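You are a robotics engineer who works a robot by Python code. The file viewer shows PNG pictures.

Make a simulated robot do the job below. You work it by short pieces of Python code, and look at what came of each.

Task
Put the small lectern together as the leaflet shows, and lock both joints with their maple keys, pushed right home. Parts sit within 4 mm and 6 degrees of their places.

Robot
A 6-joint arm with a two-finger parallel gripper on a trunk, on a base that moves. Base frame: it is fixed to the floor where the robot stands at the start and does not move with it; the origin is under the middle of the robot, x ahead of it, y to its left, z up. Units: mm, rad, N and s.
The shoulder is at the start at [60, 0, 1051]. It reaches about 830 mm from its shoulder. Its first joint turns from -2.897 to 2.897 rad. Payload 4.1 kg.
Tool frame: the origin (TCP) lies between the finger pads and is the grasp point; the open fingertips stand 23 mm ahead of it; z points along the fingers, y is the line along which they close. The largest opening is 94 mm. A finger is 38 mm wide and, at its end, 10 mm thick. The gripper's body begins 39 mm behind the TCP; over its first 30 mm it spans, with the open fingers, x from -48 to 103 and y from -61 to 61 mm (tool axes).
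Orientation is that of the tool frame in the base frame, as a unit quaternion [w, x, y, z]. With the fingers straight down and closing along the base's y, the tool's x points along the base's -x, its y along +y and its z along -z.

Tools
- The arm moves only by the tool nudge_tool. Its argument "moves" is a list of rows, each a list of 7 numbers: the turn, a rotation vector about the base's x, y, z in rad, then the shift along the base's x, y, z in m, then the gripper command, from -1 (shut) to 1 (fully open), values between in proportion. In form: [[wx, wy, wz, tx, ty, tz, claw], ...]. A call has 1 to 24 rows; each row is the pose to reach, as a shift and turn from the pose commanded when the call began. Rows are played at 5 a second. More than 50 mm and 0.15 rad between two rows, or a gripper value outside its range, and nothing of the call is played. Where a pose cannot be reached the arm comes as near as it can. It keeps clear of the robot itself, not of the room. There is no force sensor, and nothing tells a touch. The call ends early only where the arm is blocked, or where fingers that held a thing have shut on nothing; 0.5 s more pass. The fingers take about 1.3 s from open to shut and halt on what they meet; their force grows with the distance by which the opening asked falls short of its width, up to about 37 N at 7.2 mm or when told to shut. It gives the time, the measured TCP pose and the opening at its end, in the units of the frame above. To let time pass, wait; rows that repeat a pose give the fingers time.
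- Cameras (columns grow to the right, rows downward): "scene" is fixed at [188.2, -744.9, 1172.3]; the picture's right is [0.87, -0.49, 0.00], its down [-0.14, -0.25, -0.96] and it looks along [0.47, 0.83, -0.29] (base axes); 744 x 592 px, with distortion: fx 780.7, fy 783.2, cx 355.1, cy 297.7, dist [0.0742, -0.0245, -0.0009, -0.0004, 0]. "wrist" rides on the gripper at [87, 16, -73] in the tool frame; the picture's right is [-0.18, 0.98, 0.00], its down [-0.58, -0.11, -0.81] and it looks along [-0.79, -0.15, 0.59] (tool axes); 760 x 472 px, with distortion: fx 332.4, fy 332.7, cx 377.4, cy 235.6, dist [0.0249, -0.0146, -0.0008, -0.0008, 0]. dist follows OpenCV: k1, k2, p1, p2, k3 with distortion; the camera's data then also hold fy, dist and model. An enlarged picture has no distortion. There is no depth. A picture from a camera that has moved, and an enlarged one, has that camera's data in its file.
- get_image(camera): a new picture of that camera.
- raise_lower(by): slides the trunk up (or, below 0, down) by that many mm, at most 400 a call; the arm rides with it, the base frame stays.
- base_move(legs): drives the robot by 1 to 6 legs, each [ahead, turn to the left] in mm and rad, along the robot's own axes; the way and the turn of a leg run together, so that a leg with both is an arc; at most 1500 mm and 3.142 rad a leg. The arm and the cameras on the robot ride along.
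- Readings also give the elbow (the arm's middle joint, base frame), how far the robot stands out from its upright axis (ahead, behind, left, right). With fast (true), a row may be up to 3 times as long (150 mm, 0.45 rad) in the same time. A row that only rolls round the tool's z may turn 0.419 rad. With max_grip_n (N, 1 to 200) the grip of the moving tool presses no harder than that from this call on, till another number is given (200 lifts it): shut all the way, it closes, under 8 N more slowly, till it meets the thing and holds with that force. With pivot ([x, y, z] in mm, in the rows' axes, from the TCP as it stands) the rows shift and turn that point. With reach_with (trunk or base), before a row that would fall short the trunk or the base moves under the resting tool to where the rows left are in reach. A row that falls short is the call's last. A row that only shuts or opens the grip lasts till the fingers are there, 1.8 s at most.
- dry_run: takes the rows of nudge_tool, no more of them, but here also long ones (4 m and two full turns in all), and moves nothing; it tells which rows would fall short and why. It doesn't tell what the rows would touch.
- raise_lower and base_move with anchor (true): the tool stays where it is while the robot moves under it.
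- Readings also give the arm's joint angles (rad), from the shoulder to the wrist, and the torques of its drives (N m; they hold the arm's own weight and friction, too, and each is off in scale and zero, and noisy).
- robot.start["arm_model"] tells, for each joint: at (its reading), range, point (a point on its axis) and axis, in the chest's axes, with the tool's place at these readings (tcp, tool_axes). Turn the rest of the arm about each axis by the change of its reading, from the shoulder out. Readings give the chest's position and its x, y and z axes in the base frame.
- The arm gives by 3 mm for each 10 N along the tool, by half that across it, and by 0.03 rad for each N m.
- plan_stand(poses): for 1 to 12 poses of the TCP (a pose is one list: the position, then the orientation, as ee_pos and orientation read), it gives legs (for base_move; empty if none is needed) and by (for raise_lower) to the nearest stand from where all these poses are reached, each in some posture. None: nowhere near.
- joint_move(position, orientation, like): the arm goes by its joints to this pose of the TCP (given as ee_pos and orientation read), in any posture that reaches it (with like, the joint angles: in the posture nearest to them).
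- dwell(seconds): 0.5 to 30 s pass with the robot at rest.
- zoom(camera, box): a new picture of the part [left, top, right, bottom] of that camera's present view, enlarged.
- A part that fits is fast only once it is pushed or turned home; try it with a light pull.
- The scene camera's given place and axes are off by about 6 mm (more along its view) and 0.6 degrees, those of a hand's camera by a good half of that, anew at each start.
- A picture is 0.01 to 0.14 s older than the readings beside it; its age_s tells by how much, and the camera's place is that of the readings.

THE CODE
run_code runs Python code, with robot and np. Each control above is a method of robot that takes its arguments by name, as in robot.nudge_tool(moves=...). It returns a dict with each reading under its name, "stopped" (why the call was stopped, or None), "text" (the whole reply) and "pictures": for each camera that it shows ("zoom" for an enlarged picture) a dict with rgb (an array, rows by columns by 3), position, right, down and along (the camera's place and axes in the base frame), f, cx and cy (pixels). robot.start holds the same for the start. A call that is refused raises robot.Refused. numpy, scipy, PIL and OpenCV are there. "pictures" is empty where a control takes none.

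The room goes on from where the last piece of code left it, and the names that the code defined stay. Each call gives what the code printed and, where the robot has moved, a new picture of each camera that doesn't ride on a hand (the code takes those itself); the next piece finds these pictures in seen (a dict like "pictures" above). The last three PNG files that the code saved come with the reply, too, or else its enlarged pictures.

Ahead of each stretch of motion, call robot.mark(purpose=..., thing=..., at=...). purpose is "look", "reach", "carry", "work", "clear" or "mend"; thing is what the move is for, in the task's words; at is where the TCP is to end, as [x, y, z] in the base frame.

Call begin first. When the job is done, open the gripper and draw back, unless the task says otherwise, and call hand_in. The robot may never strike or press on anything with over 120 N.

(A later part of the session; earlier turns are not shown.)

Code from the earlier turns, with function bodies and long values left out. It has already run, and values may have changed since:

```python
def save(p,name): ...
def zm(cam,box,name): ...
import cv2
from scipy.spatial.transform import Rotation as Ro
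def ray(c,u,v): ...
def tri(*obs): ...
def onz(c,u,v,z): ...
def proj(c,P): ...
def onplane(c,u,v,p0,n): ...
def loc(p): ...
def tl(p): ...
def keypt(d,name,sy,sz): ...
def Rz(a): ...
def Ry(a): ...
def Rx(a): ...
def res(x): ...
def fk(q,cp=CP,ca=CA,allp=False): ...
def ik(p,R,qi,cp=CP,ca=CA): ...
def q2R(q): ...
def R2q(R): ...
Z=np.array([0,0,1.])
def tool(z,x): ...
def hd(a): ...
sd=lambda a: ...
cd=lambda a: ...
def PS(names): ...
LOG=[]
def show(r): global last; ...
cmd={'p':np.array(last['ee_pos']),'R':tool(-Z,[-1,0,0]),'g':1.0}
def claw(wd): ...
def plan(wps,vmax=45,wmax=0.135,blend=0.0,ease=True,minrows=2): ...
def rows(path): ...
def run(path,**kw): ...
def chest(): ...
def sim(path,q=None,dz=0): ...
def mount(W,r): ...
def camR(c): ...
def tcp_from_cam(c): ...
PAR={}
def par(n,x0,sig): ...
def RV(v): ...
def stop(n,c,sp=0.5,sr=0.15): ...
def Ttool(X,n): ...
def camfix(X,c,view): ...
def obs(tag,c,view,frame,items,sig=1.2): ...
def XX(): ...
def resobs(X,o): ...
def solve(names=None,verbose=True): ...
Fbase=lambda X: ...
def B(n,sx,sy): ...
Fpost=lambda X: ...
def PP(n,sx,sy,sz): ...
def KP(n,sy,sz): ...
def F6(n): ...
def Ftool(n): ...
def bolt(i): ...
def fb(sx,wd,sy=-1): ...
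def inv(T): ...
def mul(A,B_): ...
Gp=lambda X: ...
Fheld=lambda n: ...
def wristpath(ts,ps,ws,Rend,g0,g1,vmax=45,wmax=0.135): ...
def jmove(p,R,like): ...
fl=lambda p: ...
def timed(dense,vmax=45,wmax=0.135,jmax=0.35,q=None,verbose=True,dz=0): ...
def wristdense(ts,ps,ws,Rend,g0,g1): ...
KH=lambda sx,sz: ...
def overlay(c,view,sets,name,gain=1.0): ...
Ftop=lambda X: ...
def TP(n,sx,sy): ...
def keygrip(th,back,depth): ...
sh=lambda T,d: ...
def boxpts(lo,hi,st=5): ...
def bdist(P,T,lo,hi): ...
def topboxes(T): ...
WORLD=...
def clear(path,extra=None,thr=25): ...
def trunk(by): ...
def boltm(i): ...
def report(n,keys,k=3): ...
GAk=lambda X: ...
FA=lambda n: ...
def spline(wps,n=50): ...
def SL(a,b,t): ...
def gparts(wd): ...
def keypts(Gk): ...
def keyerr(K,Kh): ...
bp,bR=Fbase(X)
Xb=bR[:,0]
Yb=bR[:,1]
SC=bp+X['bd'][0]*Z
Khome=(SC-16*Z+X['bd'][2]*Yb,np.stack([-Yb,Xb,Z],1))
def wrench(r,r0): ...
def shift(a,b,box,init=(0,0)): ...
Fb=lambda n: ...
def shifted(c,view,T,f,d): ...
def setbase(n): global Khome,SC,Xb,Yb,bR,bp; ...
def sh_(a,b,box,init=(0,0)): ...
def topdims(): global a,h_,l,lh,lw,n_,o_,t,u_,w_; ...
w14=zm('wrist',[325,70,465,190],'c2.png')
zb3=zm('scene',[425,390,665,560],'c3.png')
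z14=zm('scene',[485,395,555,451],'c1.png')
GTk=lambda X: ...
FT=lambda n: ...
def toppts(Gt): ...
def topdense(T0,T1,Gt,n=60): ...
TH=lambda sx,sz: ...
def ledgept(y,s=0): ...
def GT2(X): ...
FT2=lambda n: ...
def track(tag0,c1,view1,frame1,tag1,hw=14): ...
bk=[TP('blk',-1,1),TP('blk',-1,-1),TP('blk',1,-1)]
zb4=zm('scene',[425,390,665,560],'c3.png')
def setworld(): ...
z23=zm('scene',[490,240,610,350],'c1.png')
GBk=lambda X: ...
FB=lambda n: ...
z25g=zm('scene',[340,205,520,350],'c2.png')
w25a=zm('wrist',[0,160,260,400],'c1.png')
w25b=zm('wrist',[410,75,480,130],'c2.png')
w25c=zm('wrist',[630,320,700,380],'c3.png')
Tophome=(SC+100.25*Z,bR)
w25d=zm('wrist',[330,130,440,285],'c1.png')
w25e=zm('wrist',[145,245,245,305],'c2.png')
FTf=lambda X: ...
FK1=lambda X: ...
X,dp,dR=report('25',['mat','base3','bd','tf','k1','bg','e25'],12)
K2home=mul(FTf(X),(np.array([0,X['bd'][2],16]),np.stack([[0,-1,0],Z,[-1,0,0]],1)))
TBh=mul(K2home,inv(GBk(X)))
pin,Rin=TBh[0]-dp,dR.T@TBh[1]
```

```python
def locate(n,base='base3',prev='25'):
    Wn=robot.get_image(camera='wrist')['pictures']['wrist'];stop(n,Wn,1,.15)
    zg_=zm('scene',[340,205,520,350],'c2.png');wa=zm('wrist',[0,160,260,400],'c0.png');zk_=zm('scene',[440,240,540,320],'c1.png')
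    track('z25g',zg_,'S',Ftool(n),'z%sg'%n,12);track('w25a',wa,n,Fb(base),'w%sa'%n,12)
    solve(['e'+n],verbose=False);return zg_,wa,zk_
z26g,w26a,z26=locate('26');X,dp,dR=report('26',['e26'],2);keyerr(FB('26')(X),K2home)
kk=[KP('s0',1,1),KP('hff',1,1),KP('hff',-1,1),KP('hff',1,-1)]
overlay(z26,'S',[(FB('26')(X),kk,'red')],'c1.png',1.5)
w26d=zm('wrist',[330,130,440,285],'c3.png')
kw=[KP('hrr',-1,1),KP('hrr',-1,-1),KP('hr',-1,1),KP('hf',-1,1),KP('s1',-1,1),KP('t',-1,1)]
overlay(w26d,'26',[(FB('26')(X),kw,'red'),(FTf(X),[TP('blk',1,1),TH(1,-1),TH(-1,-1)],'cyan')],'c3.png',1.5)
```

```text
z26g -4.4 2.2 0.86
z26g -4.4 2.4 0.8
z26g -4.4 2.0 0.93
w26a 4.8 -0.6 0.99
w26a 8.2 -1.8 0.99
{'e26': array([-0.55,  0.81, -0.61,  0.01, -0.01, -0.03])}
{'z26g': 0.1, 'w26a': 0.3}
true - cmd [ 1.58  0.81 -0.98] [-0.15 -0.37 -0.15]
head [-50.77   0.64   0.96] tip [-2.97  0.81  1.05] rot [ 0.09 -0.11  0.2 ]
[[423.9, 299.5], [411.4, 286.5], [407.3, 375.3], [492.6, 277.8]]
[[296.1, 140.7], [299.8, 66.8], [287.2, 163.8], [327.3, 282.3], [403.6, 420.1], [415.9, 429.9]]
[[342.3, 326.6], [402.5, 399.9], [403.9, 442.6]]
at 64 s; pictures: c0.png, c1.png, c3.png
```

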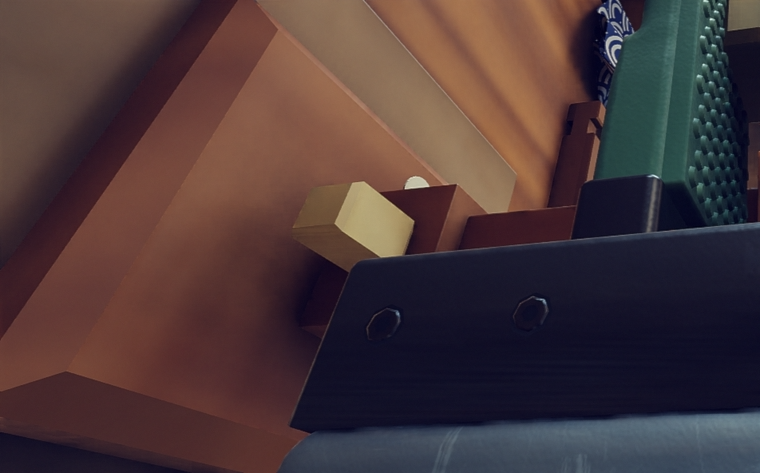

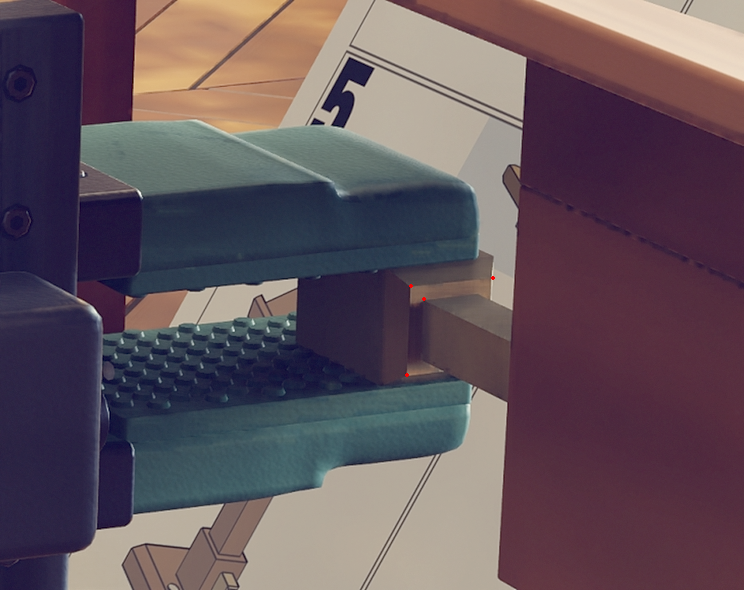

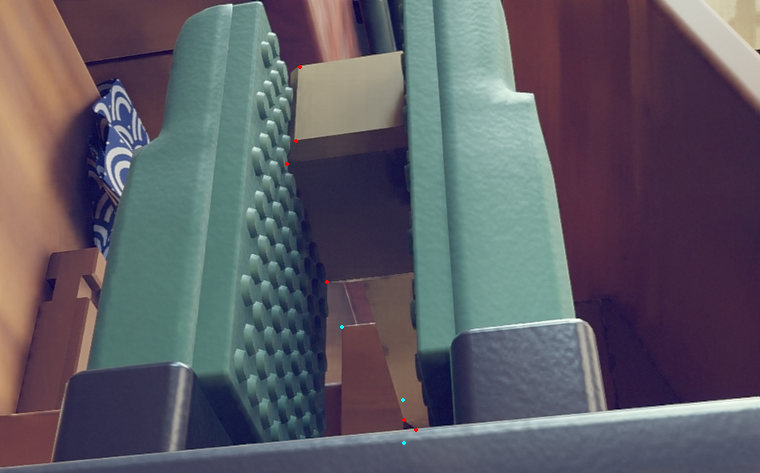

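```python
pin=pin-0.6*Z+0.8*Xb-0.5*Yb
zref=zm('scene',[490,240,610,350],'c0.png')
robot.mark(purpose='work',thing='maple key',at=fl(TBh[0]))
r=run([(pin+d*Yb,Rin,-1) for d in (48.5,46.5,44,41,38)])
zt_=zm('scene',[490,240,610,350],'c0.png');s=sh_(zref,zt_,(520,440,600,520));print('top moved',s,'force',bR.T@wrench(LOG[-1],LOG[-2]))
if s is not None and np.linalg.norm(s[0])<8:
    r=run([(pin+d*Yb,Rin,-1) for d in (35,32,28.5,24,19,14.5,11,8)])
```

```text
t: 64.8
ee_pos: [659.3, -166.3, 967.7]
orientation: [0.541, 0.537, 0.46, 0.456]
grip_width: 14.5
joint angles: [0.518, -0.143, 0.0, 2.372, 2.597, 0.737, -1.155]
joint torques: [-0.93, -8.81, 0.27, -7.1, 0.17, 1.12, 0.11]
elbow: [231.6, 1.8, 1145.7]
joints allow a turn about the tool's z of: [4.014, -1.745]
trunk travel left (down, up): [-261.0, 329.0]
robot x, y, heading: [178.4, -0.6, -0.002]
stands out: [504.0, 255.0, 272.0, 268.0]
chest position: [179.3, -0.7, 830.6]
chest axes: [[1.0, 0.0026, 0.0], [-0.0026, 1.0, 0.0], [0.0, 0.0, 1.0]]
stopped None | err [ 2.    0.35 -0.74] [-0.2  -0.27 -0.2 ]
top moved (array([0.08, 0.16]), 0.999) force [-1.53  0.01  0.26]
t: 66.8
ee_pos: [654.5, -195.7, 968.9]
orientation: [0.541, 0.537, 0.46, 0.456]
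grip_width: 14.5
joint angles: [0.614, -0.106, 0.0, 2.334, 2.473, 0.778, -1.066]
joint torques: [-0.19, -9.93, 0.21, -7.03, 0.24, 1.1, 0.18]
elbow: [243.0, -0.3, 1144.1]
joints allow a turn about the tool's z of: [4.014, -1.92]
trunk travel left (down, up): [-261.0, 329.0]
robot x, y, heading: [178.4, -0.6, -0.002]
stands out: [499.0, 255.0, 272.0, 268.0]
chest position: [179.4, -0.6, 830.6]
chest axes: [[1.0, 0.0026, 0.0], [-0.0026, 1.0, -0.0001], [0.0, 0.0001, 1.0]]
stopped None | err [2.08 0.55 0.46] [-0.2  -0.27 -0.2 ]
at 67 s; pictures: scene, c0.png
```

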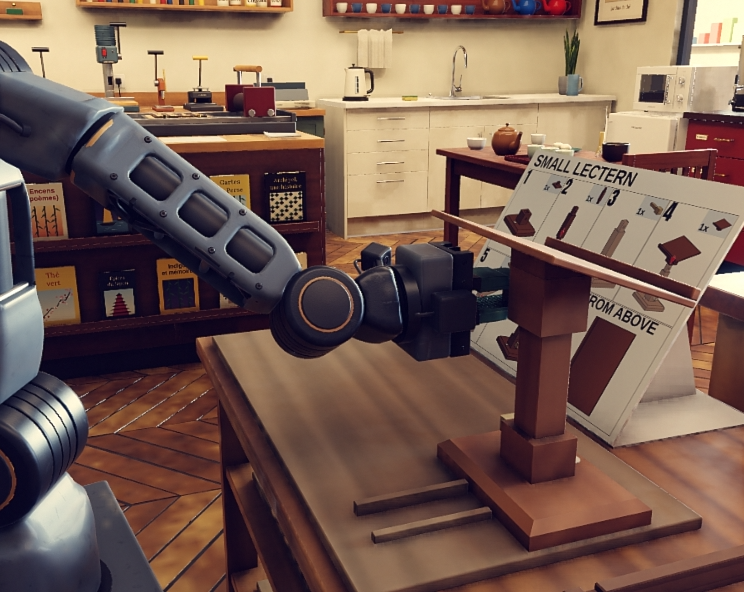

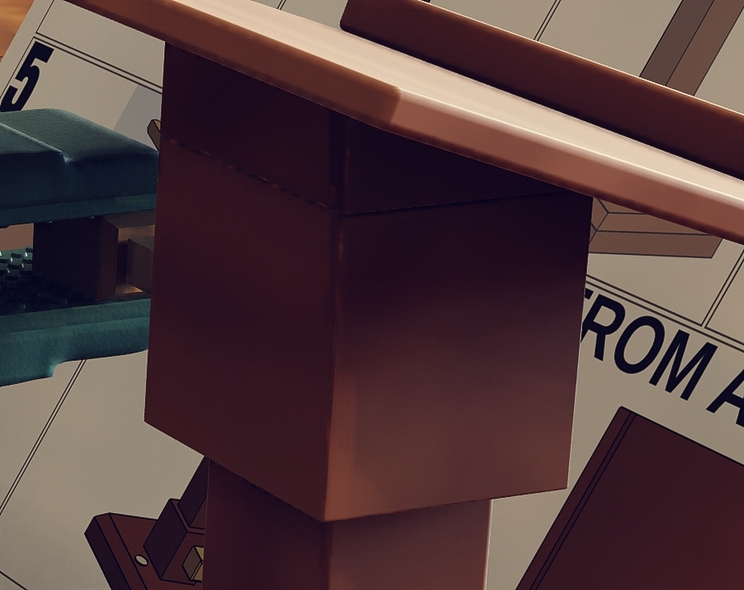

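```python
z27t=zm('scene',[490,240,610,350],'c4.png');print('top moved',sh_(zref,z27t,(520,440,600,520)),'force',bR.T@wrench(LOG[-1],LOG[-2]))
zb5=zm('scene',[425,390,665,560],'c5.png')
for n,bx in (('--',(290,460,350,540)),('+-',(660,370,720,450)),('-+',(20,180,70,250))): print(n,sh_(zb3,zb5,bx))
z27g,w27a,z27=locate('27');X,dp,dR=report('27',['e27'],2);keyerr(FB('27')(X),K2home)
overlay(z27g,'S',[(Ttool(X,'27'),[boltm(i) for i in (0,1,3)],'red')],'c2.png',1.6)
overlay(w27a,'27',[(Fb('base3')(X),[B('bi',-1,1),B('bt',-1,1),B('t',1,1),B('t',-1,1),B('sb',-1,1)],'cyan')],'c1.png',1.3)
w27d=zm('wrist',[300,110,470,285],'c3.png')
overlay(w27d,'27',[(FB('27')(X),kw[:4],'red'),(FTf(X),[TP('blk',1,1),TP('blk',-1,1)],'cyan')],'c3.png',1.5)
```

```text
top moved (array([0.28, 0.21]), 0.994) force [-3.72 -0.67  0.65]
-- (array([0.04, 0.  ]), 1.0)
+- (array([0.01, 0.02]), 1.0)
-+ (array([ 0.06, -0.43]), 0.978)
z27g -2.0 10.4 0.69
z27g -1.6 10.2 0.69
z27g -1.6 9.4 0.88
{'e27': array([-0.56, -0.29, -1.91,  0.01, -0.02,  0.  ])}
{'w26a': 0.3, 'z27g': 0.3}
true - cmd [ 1.33  0.62 -0.76] [-0.21 -0.31 -0.07]
head [-8.26  0.2   0.36] tip [39.54  0.42  0.38] rot [ 0.04 -0.02  0.27]
[[513.4, 232.2], [510.6, 312.7], [501.4, 580.7]]
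[[-209.1, 291.4], [-397.4, 329.8], [372.7, 102.8], [304.6, 251.5], [166.9, 264.2]]
[[305.4, 178.3], [308.7, 112.7], [297.6, 198.8], [333.1, 303.9]]
[[305.0, 213.9], [294.8, 427.1]]
at 67 s; pictures: c2.png, c1.png, c3.png
```

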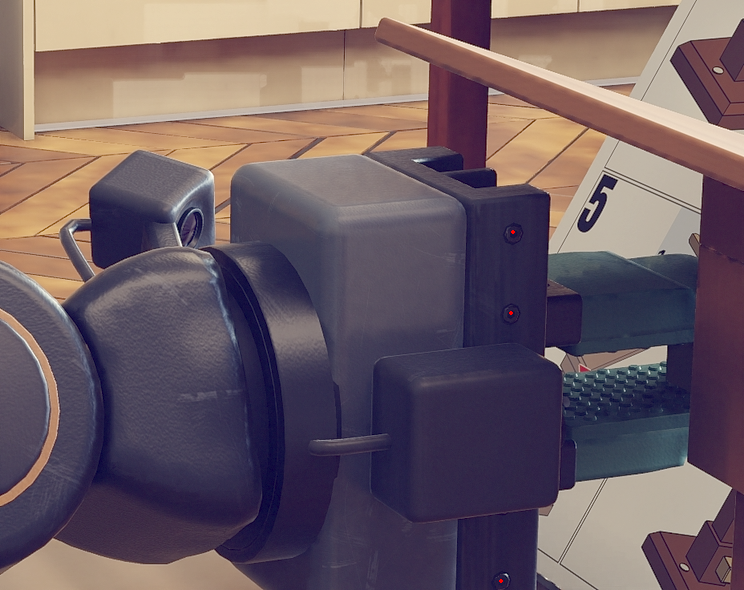

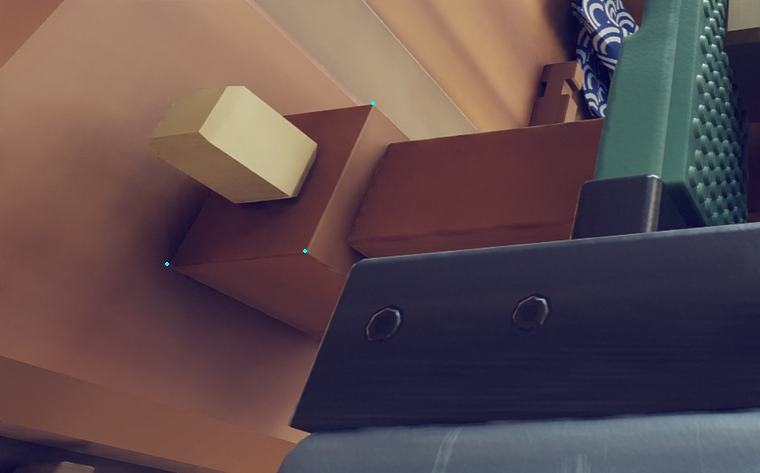

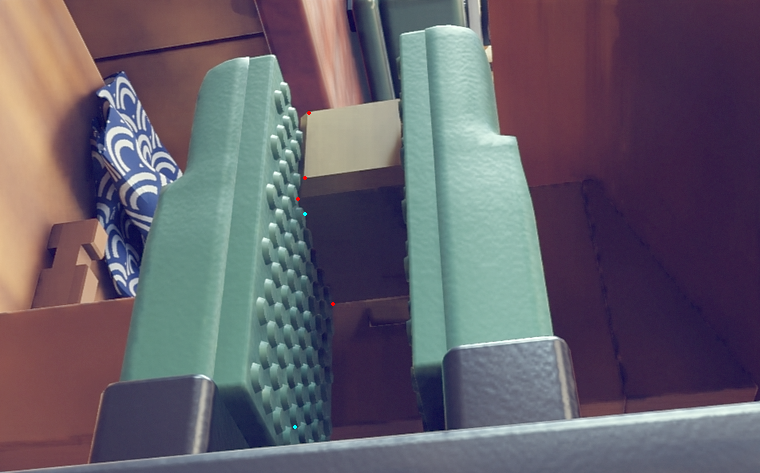

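```python
obs('w27a',w27a,'27',Fb('base3'),[(B('t',1,1),372.5,103.5),(B('t',-1,1),305.5,252),(B('sb',-1,1),167,264.5)],1.2)
obs('z27g2',z27g,'S',Ftool('27'),[(boltm(0),513.4,233),(boltm(1),511,313.5)],1.2)
robot.mark(purpose='work',thing='maple key',at=fl(TBh[0]))
r=run([(pin+d*Yb,Rin,-1) for d in (5,2.5,0.5,-1,-2.2)])
```

```text
t: 68.2
ee_pos: [652.6, -206.6, 968.7]
orientation: [0.54, 0.536, 0.46, 0.457]
grip_width: 14.5
joint angles: [0.646, -0.091, 0.0, 2.32, 2.436, 0.796, -1.038]
joint torques: [0.36, -9.87, 0.03, -6.95, 0.28, 0.78, 0.15]
elbow: [250.3, -4.0, 1142.9]
joints allow a turn about the tool's z of: [4.014, -1.92]
trunk travel left (down, up): [-261.0, 329.0]
robot x, y, heading: [178.4, -0.6, -0.001]
stands out: [497.0, 255.0, 272.0, 268.0]
chest position: [179.4, -0.5, 830.6]
chest axes: [[1.0, 0.0027, 0.0], [-0.0027, 1.0, -0.0002], [0.0, 0.0002, 1.0]]
stopped None | err [ 1.84 -0.29  0.26] [-0.15 -0.33 -0.03]
at 68 s; pictures: scene
```

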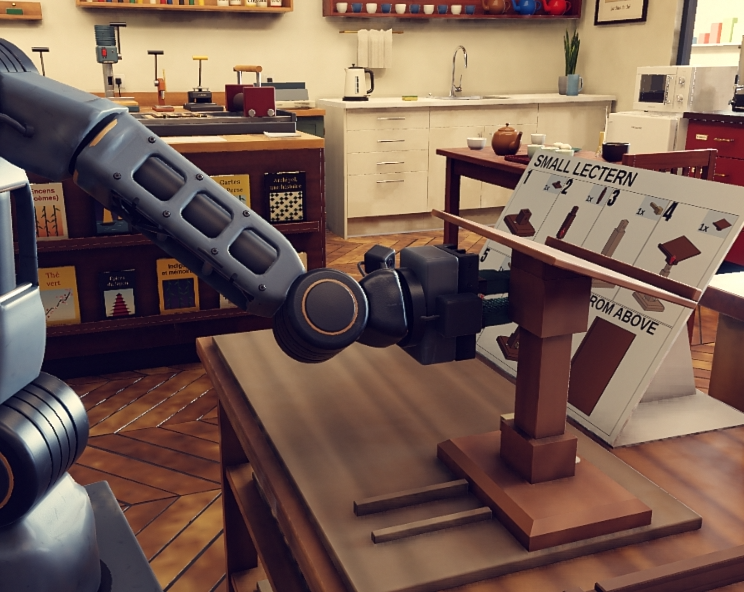

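```python
z28t=zm('scene',[490,240,610,350],'c4.png');s=sh_(zref,z28t,(520,440,600,520),(3,1));print('top moved',s,'force',bR.T@wrench(LOG[-1],LOG[-2]))
c=camfix(X,zref,'S');print('px/mm Yb',proj(c,SC+100*Z+Yb)-proj(c,SC+100*Z),'Xb',proj(c,SC+100*Z+Xb)-proj(c,SC+100*Z))
zb5=zm('scene',[425,390,665,560],'c5.png')
for n,bx in (('--',(290,460,350,540)),('+-',(660,370,720,450)),('-+',(20,180,70,250))): print(n,sh_(zb3,zb5,bx))
W28=robot.get_image(camera='wrist')['pictures']['wrist'];stop('28',W28,1,.15)
z28g=zm('scene',[340,205,520,350],'c2.png');w28a=zm('wrist',[0,160,260,400],'c1.png')
track('z27g2',z28g,'S',Ftool('28'),'z28g',12);track('w27a',w28a,'28',Fb('base3'),'w28a',12)
solve(['e27','e28'],verbose=False);X,dp,dR=report('28',['e28'],2);keyerr(FB('28')(X),K2home)
w28d=zm('wrist',[300,110,470,285],'c3.png')
overlay(w28d,'28',[(FB('28')(X),kw[:4],'red')],'c3.png',1.5)
```

```text
top moved (array([-0.58,  2.3 ]), 0.955) force [ 0.08 -1.35 -0.86]
px/mm Yb [[-3.43 -1.83]] Xb [[ 5.24 -0.68]]
-- (array([0.03, 0.05]), 1.0)
+- (array([-0.  ,  0.05]), 1.0)
-+ (array([ 0.02, -0.4 ]), 0.982)
z28g -5.6 -1.4 0.85
z28g -5.6 -1.6 0.78
w28a 4.2 2.6 1.0
w28a 7.2 1.2 0.99
w28a 6.6 0.0 0.92
{'e28': array([-0.28,  1.48, -0.03, -0.01,  0.  , -0.01])}
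{'z28g': 0.2, 'w28a': 0.7}
true - cmd [ 1.72  0.98 -0.89] [-0.13 -0.44 -0.07]
head [1.52 0.05 0.05] tip [49.32  0.19  0.07] rot [ 0.15 -0.03  0.17]
[[305.4, 178.3], [308.7, 112.7], [297.6, 198.8], [333.1, 303.9]]
at 68 s; pictures: c2.png, c1.png, c3.png
```

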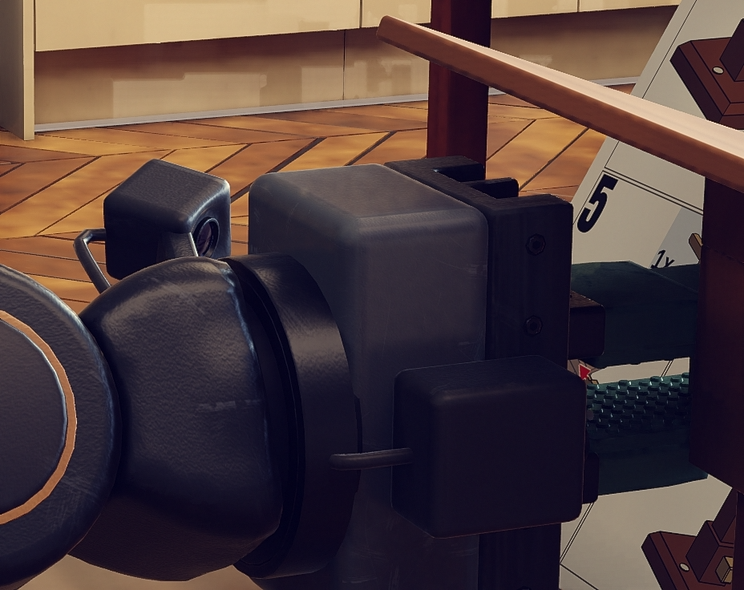

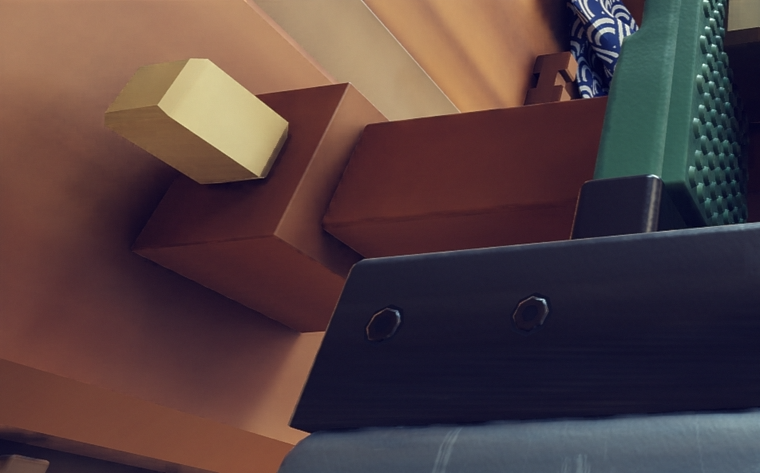

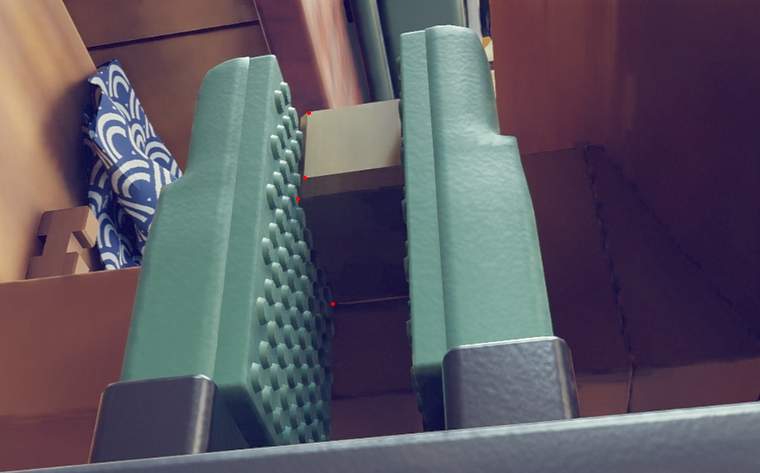

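```python
def edge_x(c,v0,v1,u0,u1):
    g=c['rgb'].astype(float)[v0:v1,u0:u1].sum(2);d=np.abs(np.diff(cv2.GaussianBlur(g,(0,0),1),axis=1));o=[]
    for row in d:
        i=row.argmax();w=row[max(i-2,0):i+3];o.append((w*np.arange(max(i-2,0),max(i-2,0)+len(w))).sum()/w.sum())
    return u0+np.median(o)
print('post right edge, top: before/after',edge_x(z27t,520,560,475,510),edge_x(z28t,520,560,475,510))
print('block right edge',edge_x(z27t,340,400,560,595),edge_x(z28t,340,400,560,595))
print('post right edge, bottom',edge_x(zb4,135,155,425,450),edge_x(zb5,135,155,425,450))
par('tf2',[0,-1.3,0.5,.5,0,0],[.5,2,.5,1,.5,1]);FTf2=lambda X:mul(Fb('base3')(X),(np.array([0,0,X['bd'][0]+100])+X['tf2'][:3],RV(X['tf2'][3:])))
X=XX();overlay(z28t,'S',[(FTf2(X),bk,'cyan')],'c1.png',1.6)
w28e=zm('wrist',[345,190,425,270],'c2.png')
overlay(w28e,'28',[(FB('28')(X),[KP('hf',-1,1),KP('hff',-1,1)],'red'),(FTf2(X),[(-22.7,26.87,z) for z in (8,12,16)],'cyan')],'c2.png',2.2)
w28f=zm('wrist',[0,180,130,300],'c3.png')
overlay(w28f,'28',[],'c3.png',1.3)
```

```text
post right edge, top: before/after 486.7027504139422 488.8930795712314
block right edge 576.8492707647063 580.0353678212683
post right edge, bottom 435.0408349752477 435.23796301035907
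[[149.6, 421.2], [328.2, 524.9], [573.0, 491.6]]
[[277.9, 193.2], [314.7, 195.1]]
[[290.5, 391.8], [349.3, 386.2], [408.7, 380.6]]
at 68 s; pictures: c1.png, c2.png, c3.png
```

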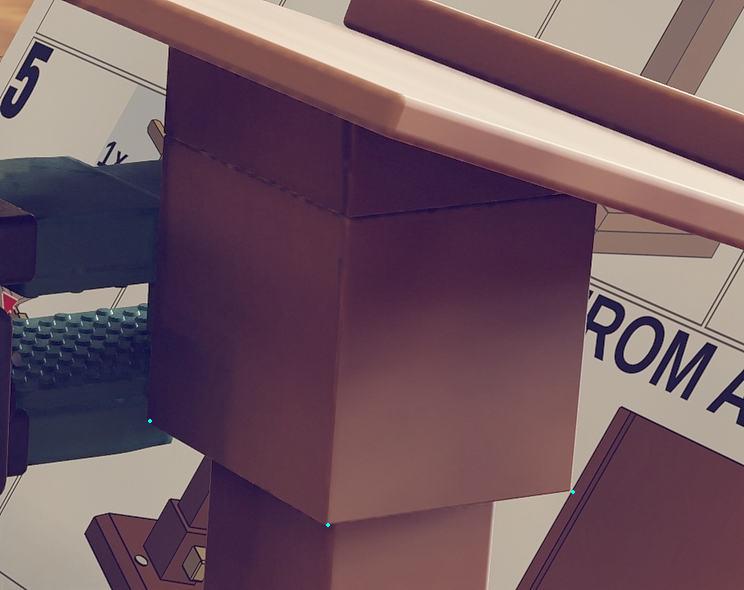

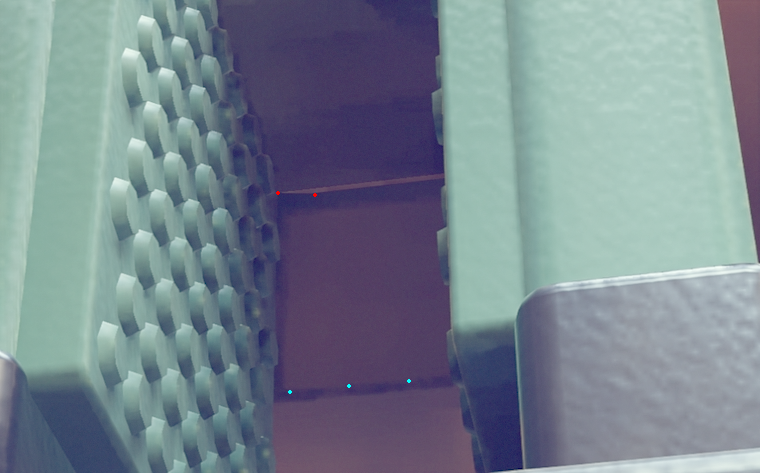

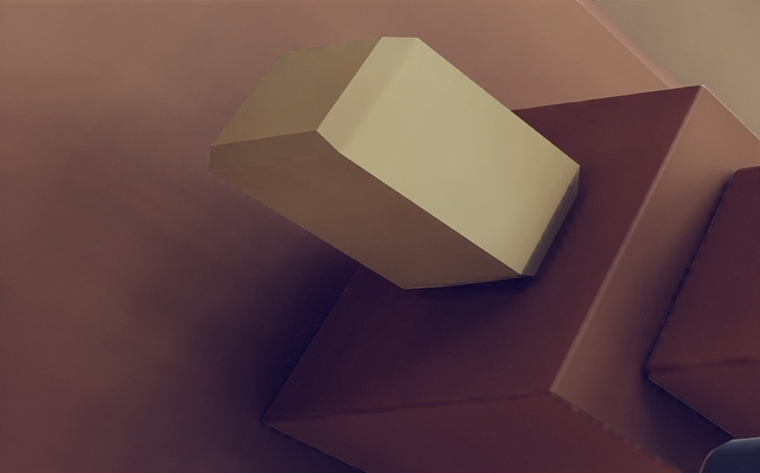

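```python
WORLD['key2']=((bp,bR),[-8,27,168],[8,55,184])
prel,Rrel=cmd['p'].copy(),cmd['R']
robot.mark(purpose='clear',thing='maple key',at=[620,15,985])
r=run([(prel,Rrel,claw(34))])
```

```text
t: 68.9
ee_pos: [650.2, -206.7, 967.3]
orientation: [0.54, 0.536, 0.46, 0.457]
grip_width: 33.8
joint angles: [0.648, -0.091, 0.0, 2.32, 2.433, 0.796, -1.037]
joint torques: [-0.85, -10.65, 0.34, -7.4, 0.37, 0.97, 0.11]
elbow: [250.3, -4.0, 1142.9]
joints allow a turn about the tool's z of: [4.014, -1.92]
trunk travel left (down, up): [-261.0, 329.0]
robot x, y, heading: [178.4, -0.6, -0.002]
stands out: [497.0, 255.0, 272.0, 268.0]
chest position: [179.3, -0.7, 830.6]
chest axes: [[1.0, 0.0025, 0.0], [-0.0025, 1.0, -0.0001], [0.0, 0.0001, 1.0]]
stopped None | err [-0.56 -0.39 -1.14] [-0.15 -0.33 -0.03]
at 69 s; pictures: scene
```

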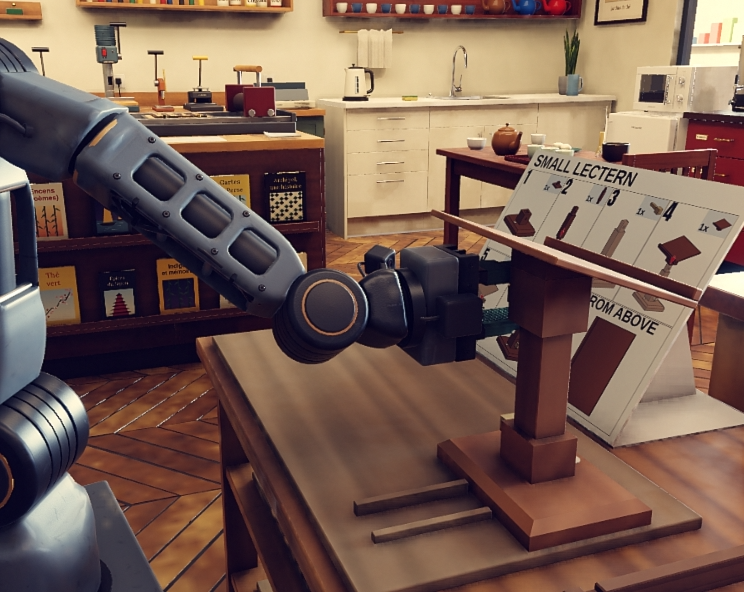

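```python
W29=robot.get_image(camera='wrist')['pictures']['wrist'];stop('29',W29,1,.15)
z29g=zm('scene',[340,205,520,350],'c5.png');w29a=zm('wrist',[0,160,260,400],'c4.png')
track('z27g2',z29g,'S',Ftool('29'),'z29g',12);track('w27a',w29a,'29',Fb('base3'),'w29a',12)
solve(['e29'],verbose=False);X,dp,dR=report('29',['e29'],2)
z29t=zm('scene',[490,240,610,350],'c1.png');overlay(z29t,'S',[(FTf(X),bk,'cyan')],'c1.png',1.6)
w29=zm('wrist',[300,110,470,285],'c3.png')
overlay(w29,'29',[(K2home,[KP('hrr',-1,1),KP('hrr',1,1),KP('hrr',1,-1),KP('hrr',-1,-1),KP('hf',-1,1),KP('hf',1,1)],'red'),(FTf(X),[TP('blk',-1,1)],'cyan')],'c3.png',1.7)
Rend=Rz(27)@Ro.from_rotvec(Yb*np.radians(14)).as_matrix()@Rrel
path=timed(spline([(prel+42*Yb-14*Xb,Rz(2)@Rrel,claw(34)),(np.array([640,-75,969]),SL(Rrel,Rend,.5),claw(44)),(np.array([620,15,985]),Rend,1.0)]));clear(path,thr=40)
print(robot.dry_run(moves=rows(path))['text'])
```

```text
z29g -3.6 11.2 0.84
z29g -3.0 11.4 0.82
w29a 5.4 -7.0 1.0
w29a 7.6 -8.0 0.99
w29a 5.6 -8.2 0.94
{'e29': array([-1.36, -0.8 , -2.07, -0.03,  0.01, -0.01])}
{'z29g': 0.3, 'w29a': 0.5}
true - cmd [ 1.05 -0.03 -1.05] [-0.16 -0.4  -0.  ]
[[144.6, 421.3], [322.8, 521.4], [567.2, 488.1]]
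[[302.7, 160.6], [402.0, 146.8], [399.2, 81.4], [306.0, 95.3], [330.5, 290.5], [436.1, 278.2]]
[[279.5, 388.8]]
[ 647. -186.  968.] [ 0.99 -0.15 -0.  ] [ 0.61 -0.13  0.    2.36  2.45  0.77 -1.03]
[ 643. -146.  968.] [ 1.   -0.1  -0.01] [ 0.52 -0.21  0.    2.42  2.49  0.74 -1.05]
[ 642. -106.  969.] [ 1.   -0.   -0.08] [ 0.44 -0.27  0.    2.44  2.38  0.66 -0.96]
[639. -66. 969.] [ 0.99  0.1  -0.14] [ 0.36 -0.33  0.    2.44  2.23  0.59 -0.82]
[632. -27. 975.] [ 0.96  0.19 -0.19] [ 0.28 -0.39  0.    2.44  2.05  0.53 -0.64]
[624.   2. 982.] [ 0.94  0.26 -0.23] [ 0.22 -0.43  0.    2.43  1.88  0.5  -0.47]
[620.  15. 985.] [ 0.92  0.3  -0.25] [ 0.19 -0.45  0.    2.42  1.8   0.5  -0.38]
0 [(8.3, 'fing', 'key2'), (16.6, 'fing', 'plate'), (17.6, 'body', 'plate'), (18.2, 'fing', 'tblk')]
1 [(18.9, 'fing', 'plate'), (20.1, 'body', 'plate'), (32.7, 'fing', 'key2')]
2 [(21.5, 'body', 'plate'), (32.9, 'fing', 'plate')]
every row is in reach
at 69 s; pictures: scene, c4.png, c1.png, c3.png
```

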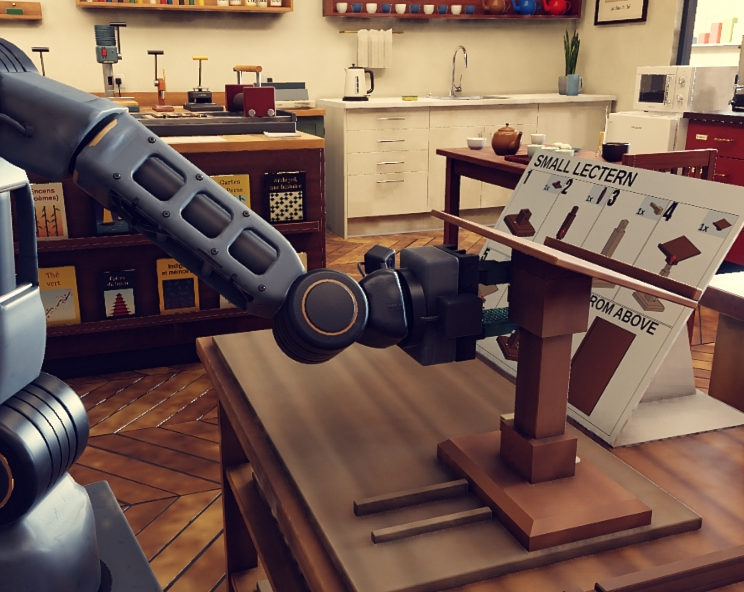

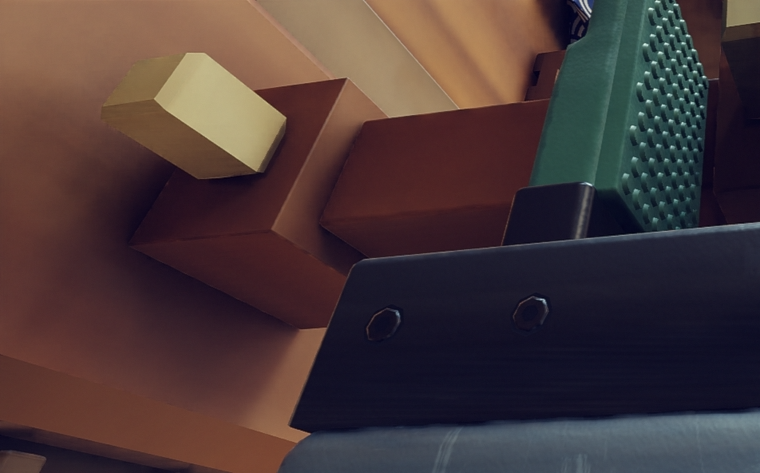

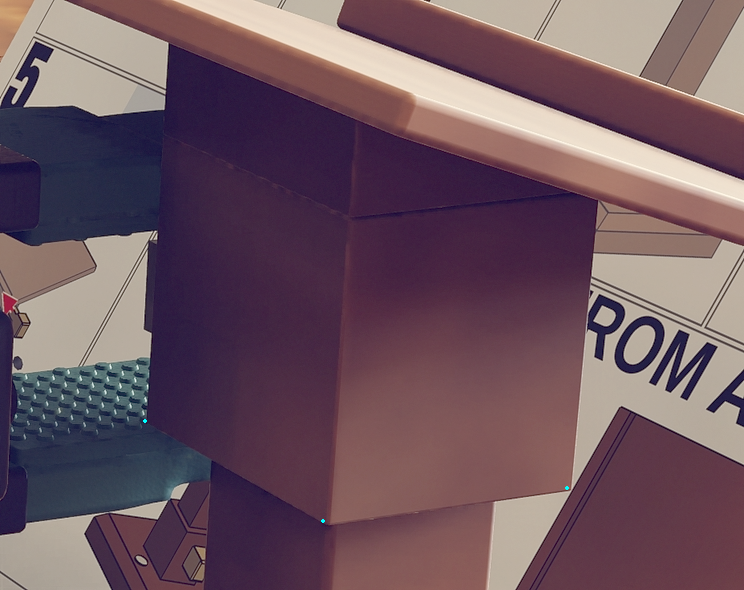

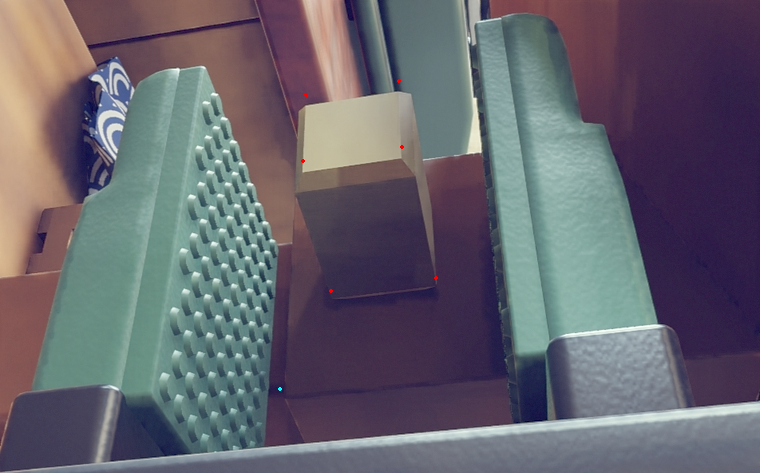

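```python
zb6=zm('scene',[425,390,665,560],'c5.png')
for n,bx in (('--',(290,460,350,540)),('+-',(660,370,720,450)),('-+',(20,180,70,250))): print(n,sh_(zb3,zb6,bx))
z29u=zm('scene',[490,240,610,350],'c5.png')
print('post right edge top',[round(edge_x(c,520,560,475,510),1) for c in (z27t,z28t,z29t,z29u)],'bottom',[round(edge_x(c,135,155,425,450),1) for c in (zb4,zb5,zb6)])
z29c=zm('scene',[425,190,720,340],'c1.png')
PAR['tf2']['s']=np.array([2,2,1,2,2,3.])
obs('z29t',z29t,'S',FTf2,[(bk[0],149,423),(bk[1],330,525),(bk[2],573,490)],1.2)
obs('w29',w29,'29',FTf2,[(TP('blk',-1,1),285,399)],2)
solve(['tf2'],verbose=False);X=XX();print(X['tf2'])
overlay(z29c,'S',[(FTf2(X),[TP('pt',-1,1),TP('pb',-1,1),TP('pt',-1,-1),TP('pb',1,-1),TP('lo',1,-1)],'cyan')],'c1.png',1.4)
z29p=zm('scene',[490,395,590,470],'c2.png');overlay(z29p,'S',[],'c2.png',1.5)
```

```text
-- (array([0.03, 0.06]), 1.0)
+- (array([0.02, 0.05]), 1.0)
-+ (array([ 0.03, -0.39]), 0.978)
post right edge top [np.float64(486.7), np.float64(488.9), np.float64(489.6), np.float64(489.6)] bottom [np.float64(435.0), np.float64(435.2), np.float64(435.5)]
[-0.34 -1.72  0.64  0.21 -0.19  0.48]
[[18.6, 152.5], [14.1, 165.5], [336.9, 276.0], [684.2, 404.3], [702.7, 359.3]]
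at 69 s; pictures: c5.png, c1.png, c2.png
```

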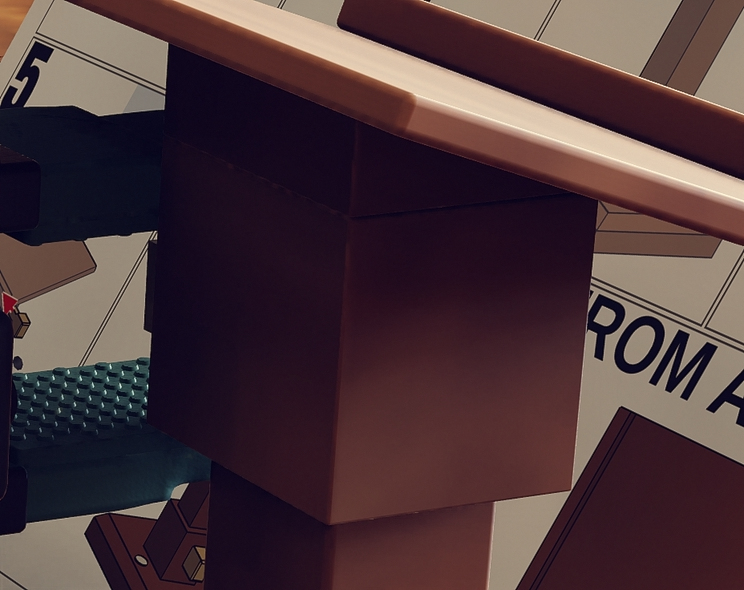

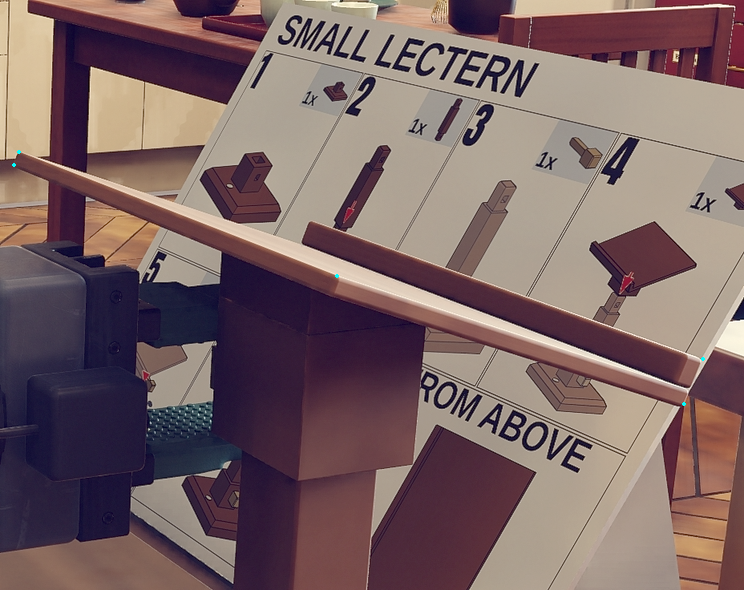

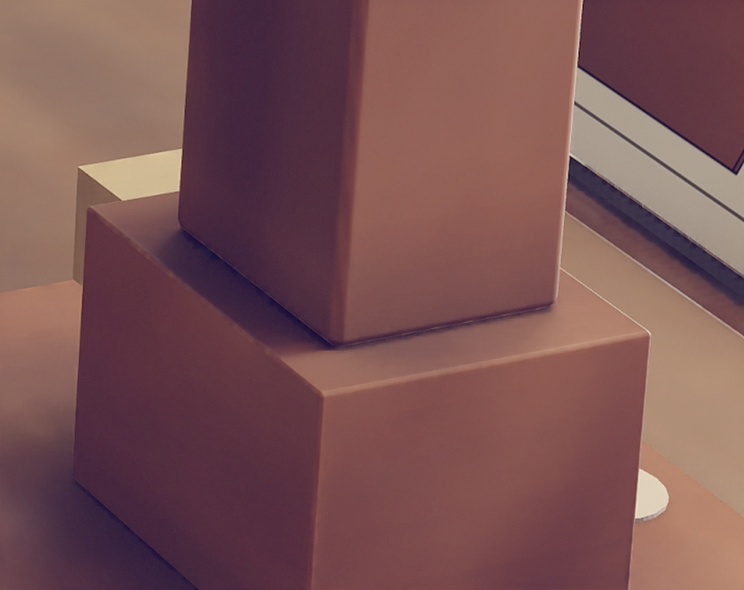

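```python
robot.mark(purpose='clear',thing='maple key',at=[620,15,985])
r=run(path)
```

```text
t: 70.7
ee_pos: [620.6, 14.9, 985.2]
orientation: [0.367, 0.461, 0.64, 0.494]
grip_width: 93.8
joint angles: [0.176, -0.454, 0.0, 2.429, 1.822, 0.48, -0.421]
joint torques: [-0.56, -3.69, -0.07, -7.8, 0.27, 0.48, 0.22]
elbow: [139.6, 16.4, 1126.5]
joints allow a turn about the tool's z of: [3.316, -2.618]
trunk travel left (down, up): [-261.0, 329.0]
robot x, y, heading: [178.4, -0.6, -0.002]
stands out: [480.0, 255.0, 272.0, 268.0]
chest position: [179.3, -0.6, 830.6]
chest axes: [[1.0, 0.0026, 0.0001], [-0.0026, 1.0, -0.0001], [-0.0001, 0.0001, 1.0]]
stopped None | err [ 0.6 -0.1  0.2] [-0.51 -0.36 -0.14]
at 71 s; pictures: scene
```

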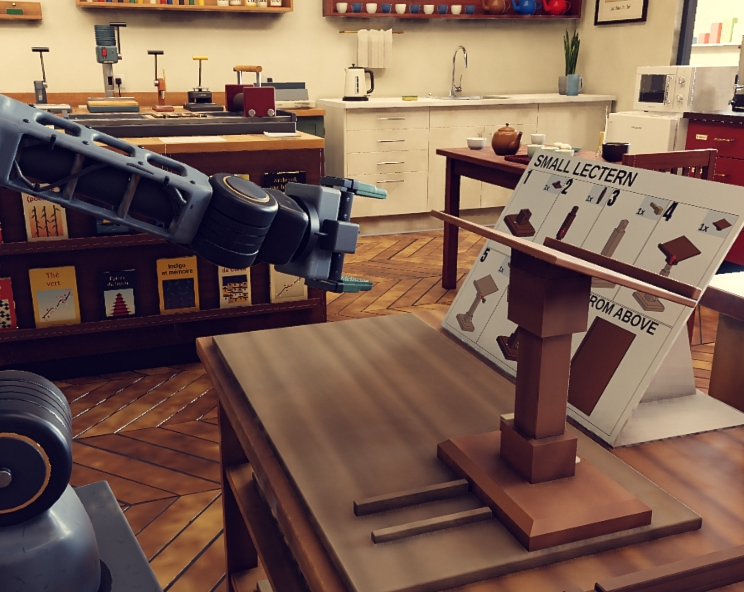

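```python
W30=robot.get_image(camera='wrist')['pictures']['wrist'];save(W30,'c0.png')
par('k2',np.zeros(6),[3,.5,.5,3,1.5,1.5])
K2l=(np.array([0,X['bd'][2],16]),np.stack([[0,-1,0],Z,[-1,0,0]],1))
FK2=lambda F:(lambda X:mul(mul(F(X),K2l),(X['k2'][:3],RV(X['k2'][3:]))))
obs('z29c',z29c,'S',FTf2,[(TP('pt',-1,1),19,152.5),(TP('pb',-1,1),14.5,165),(TP('pt',-1,-1),338,276),(TP('pb',1,-1),683,404),(TP('lo',1,-1),701,359)],1.2)
obs('w29k',w29,'29',FK2(FTf2),[(KP('hrr',-1,1),302,173),(KP('hrr',1,1),402,159),(KP('hrr',1,-1),398,92),(KP('hrr',-1,-1),305,106),(KP('hf',-1,1),329,298),(KP('hf',1,1),436,286)],1.5)
solve(['tf2','k2','e29'],verbose=False);X=XX();print('top',X['tf2'],'key2',X['k2'],PAR['k2']['sd'])
z30t=zm('scene',[490,240,610,350],'c1.png')
overlay(z30t,'S',[(FTf(X),bk,'cyan'),(FK2(FTf)(X),[KP('hr',1,1),KP('hr',-1,1)],'red')],'c1.png',1.6)
z30k=zm('scene',[485,395,555,451],'c2.png');print('lower key moved',sh_(z14,z30k,(150,190,230,255)))
print('post right edge top',[round(edge_x(c,520,560,475,510),1) for c in (z27t,z29t,z30t)])
```

```text
top [-0.23 -1.47  0.54  0.19 -0.13  0.56] key2 [-0.79 -0.59  0.07 -0.21  0.55  0.32] [0.58 0.27 0.39 0.72 0.66 0.49]
[[144.6, 421.3], [322.8, 521.4], [567.2, 488.1]]
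[[143.9, 239.1], [139.0, 327.7]]
lower key moved (array([-0.  ,  0.15]), 0.999)
post right edge top [np.float64(486.7), np.float64(489.6), np.float64(487.6)]
at 71 s; pictures: c0.png, c1.png, c2.png
```

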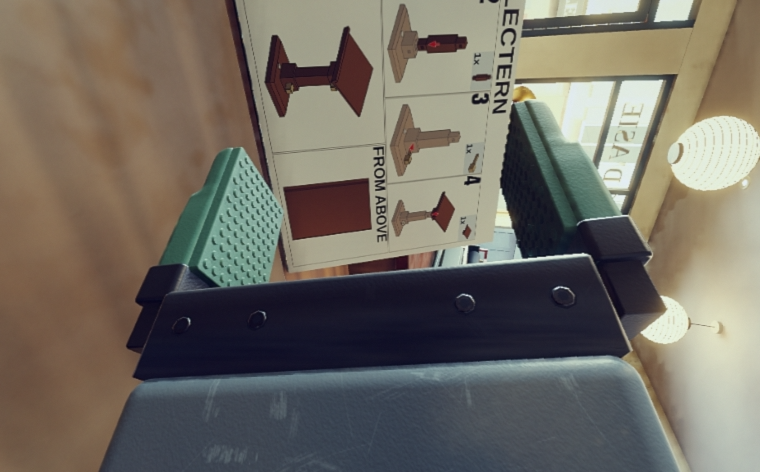

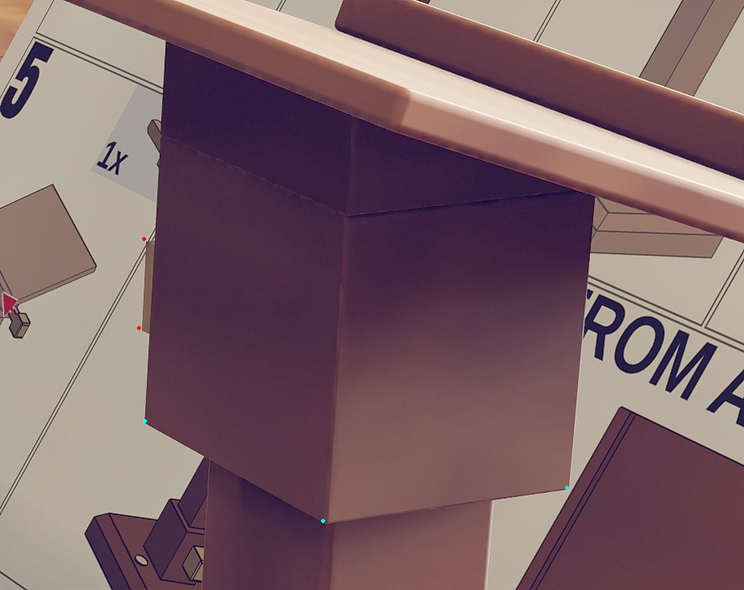

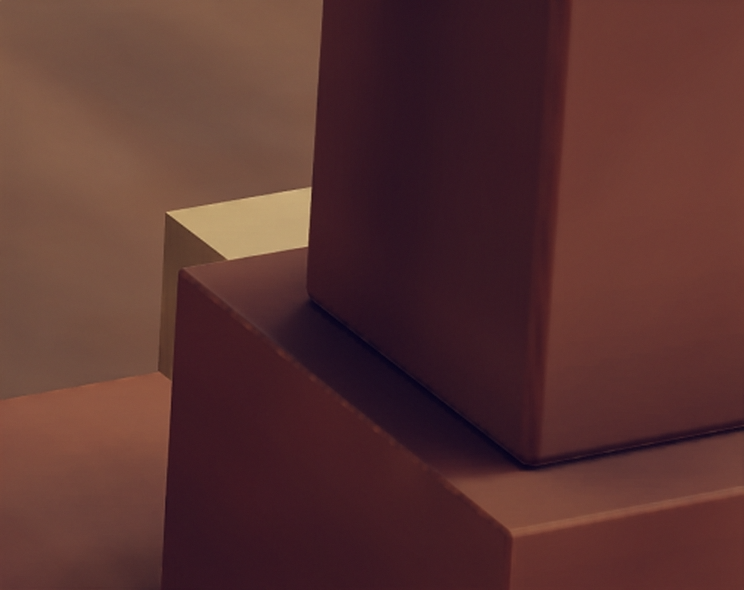

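```python
par('tf3',[0,-.4,0.35,0,0,.6],[.6,.8,.15,.1,.1,2]);FTf3=lambda X:mul(Fb('base3')(X),(np.array([0,0,X['bd'][0]+100])+X['tf3'][:3],RV(X['tf3'][3:])))
obs('z30t',z30t,'S',FTf3,[(bk[0],145,423),(bk[1],327,523),(bk[2],569,488.5)],1.2)
z30c=zm('scene',[425,190,720,340],'c5.png');track('z29c',z30c,'S',FTf3,'z30c',9)
obs('z30k',z30t,'S',FK2(FTf3),[(KP('hr',1,1),147,241),(KP('hr',-1,1),142,330)],1.2)
solve(['tf2','tf3','k2','e29'],verbose=False);X=XX();print('top',X['tf3'],'key2',X['k2'],PAR['k2']['sd'],'key1',X['k1'])
z31=zm('scene',[485,270,545,318],'c1.png');overlay(z31,'S',[(mul(FTf3(X),K2l),[KP('hr',1,1),KP('hr',-1,1)],'red')],'c1.png',1.6)
z32=zm('scene',[380,190,744,565],'c2.png')
```

```text
z30c -0.2 0.4 0.98
z30c 0.6 -0.8 0.97
z30c -0.6 0.4 1.0
z30c 1.4 -0.6 0.77
z30c 0.8 0.2 0.92
top [-0.12 -0.45  0.34  0.01  0.01  0.56] key2 [-0.3  -0.66 -0.22 -0.17  0.23  0.42] [0.3  0.23 0.26 0.58 0.56 0.42] key1 [-0.22 -0.24 -0.21  0.07 -0.74  0.08]
[[283.3, 174.9], [271.8, 377.9]]
at 71 s; pictures: c5.png, c1.png, c2.png
```

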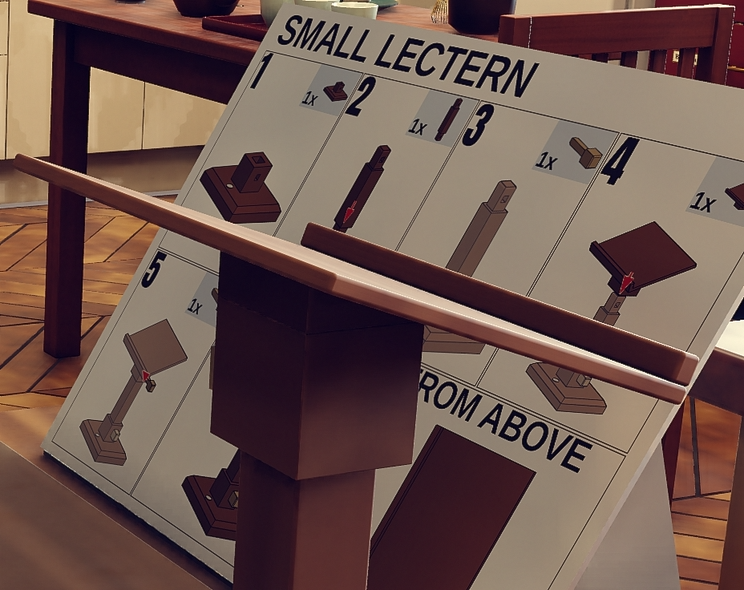

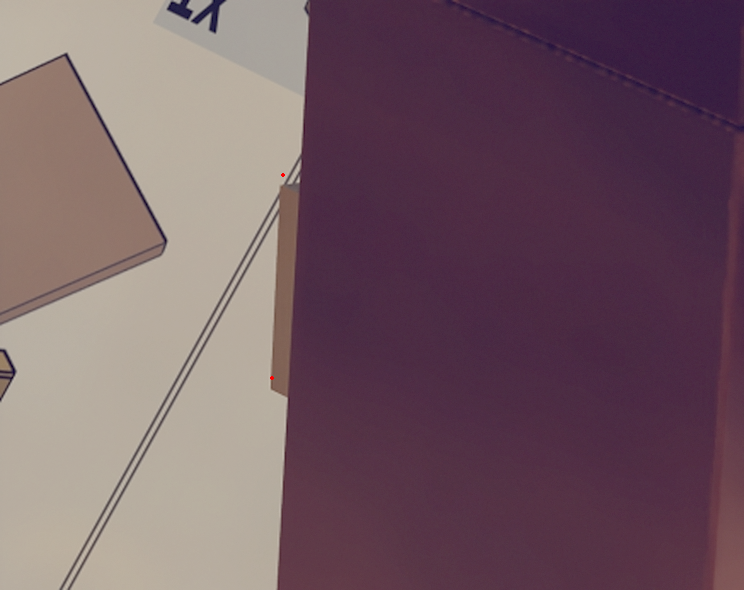

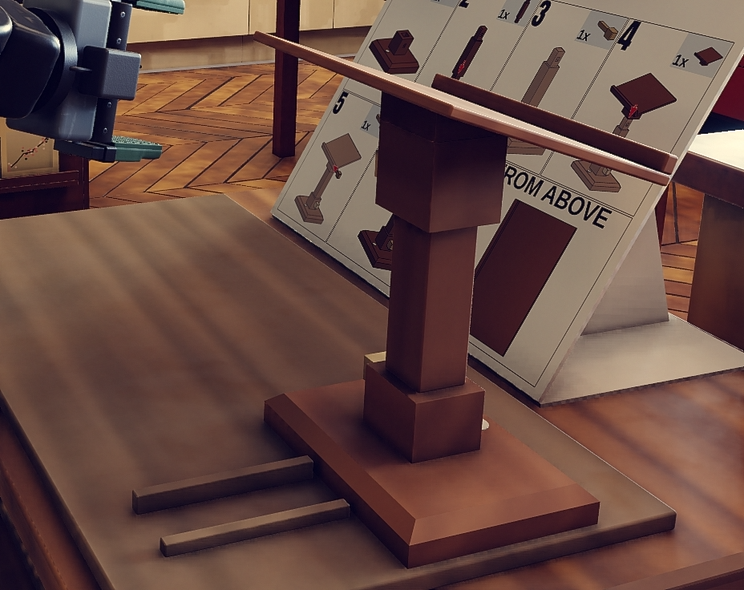

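Request:
hand_in()

```text
Handed in.
```

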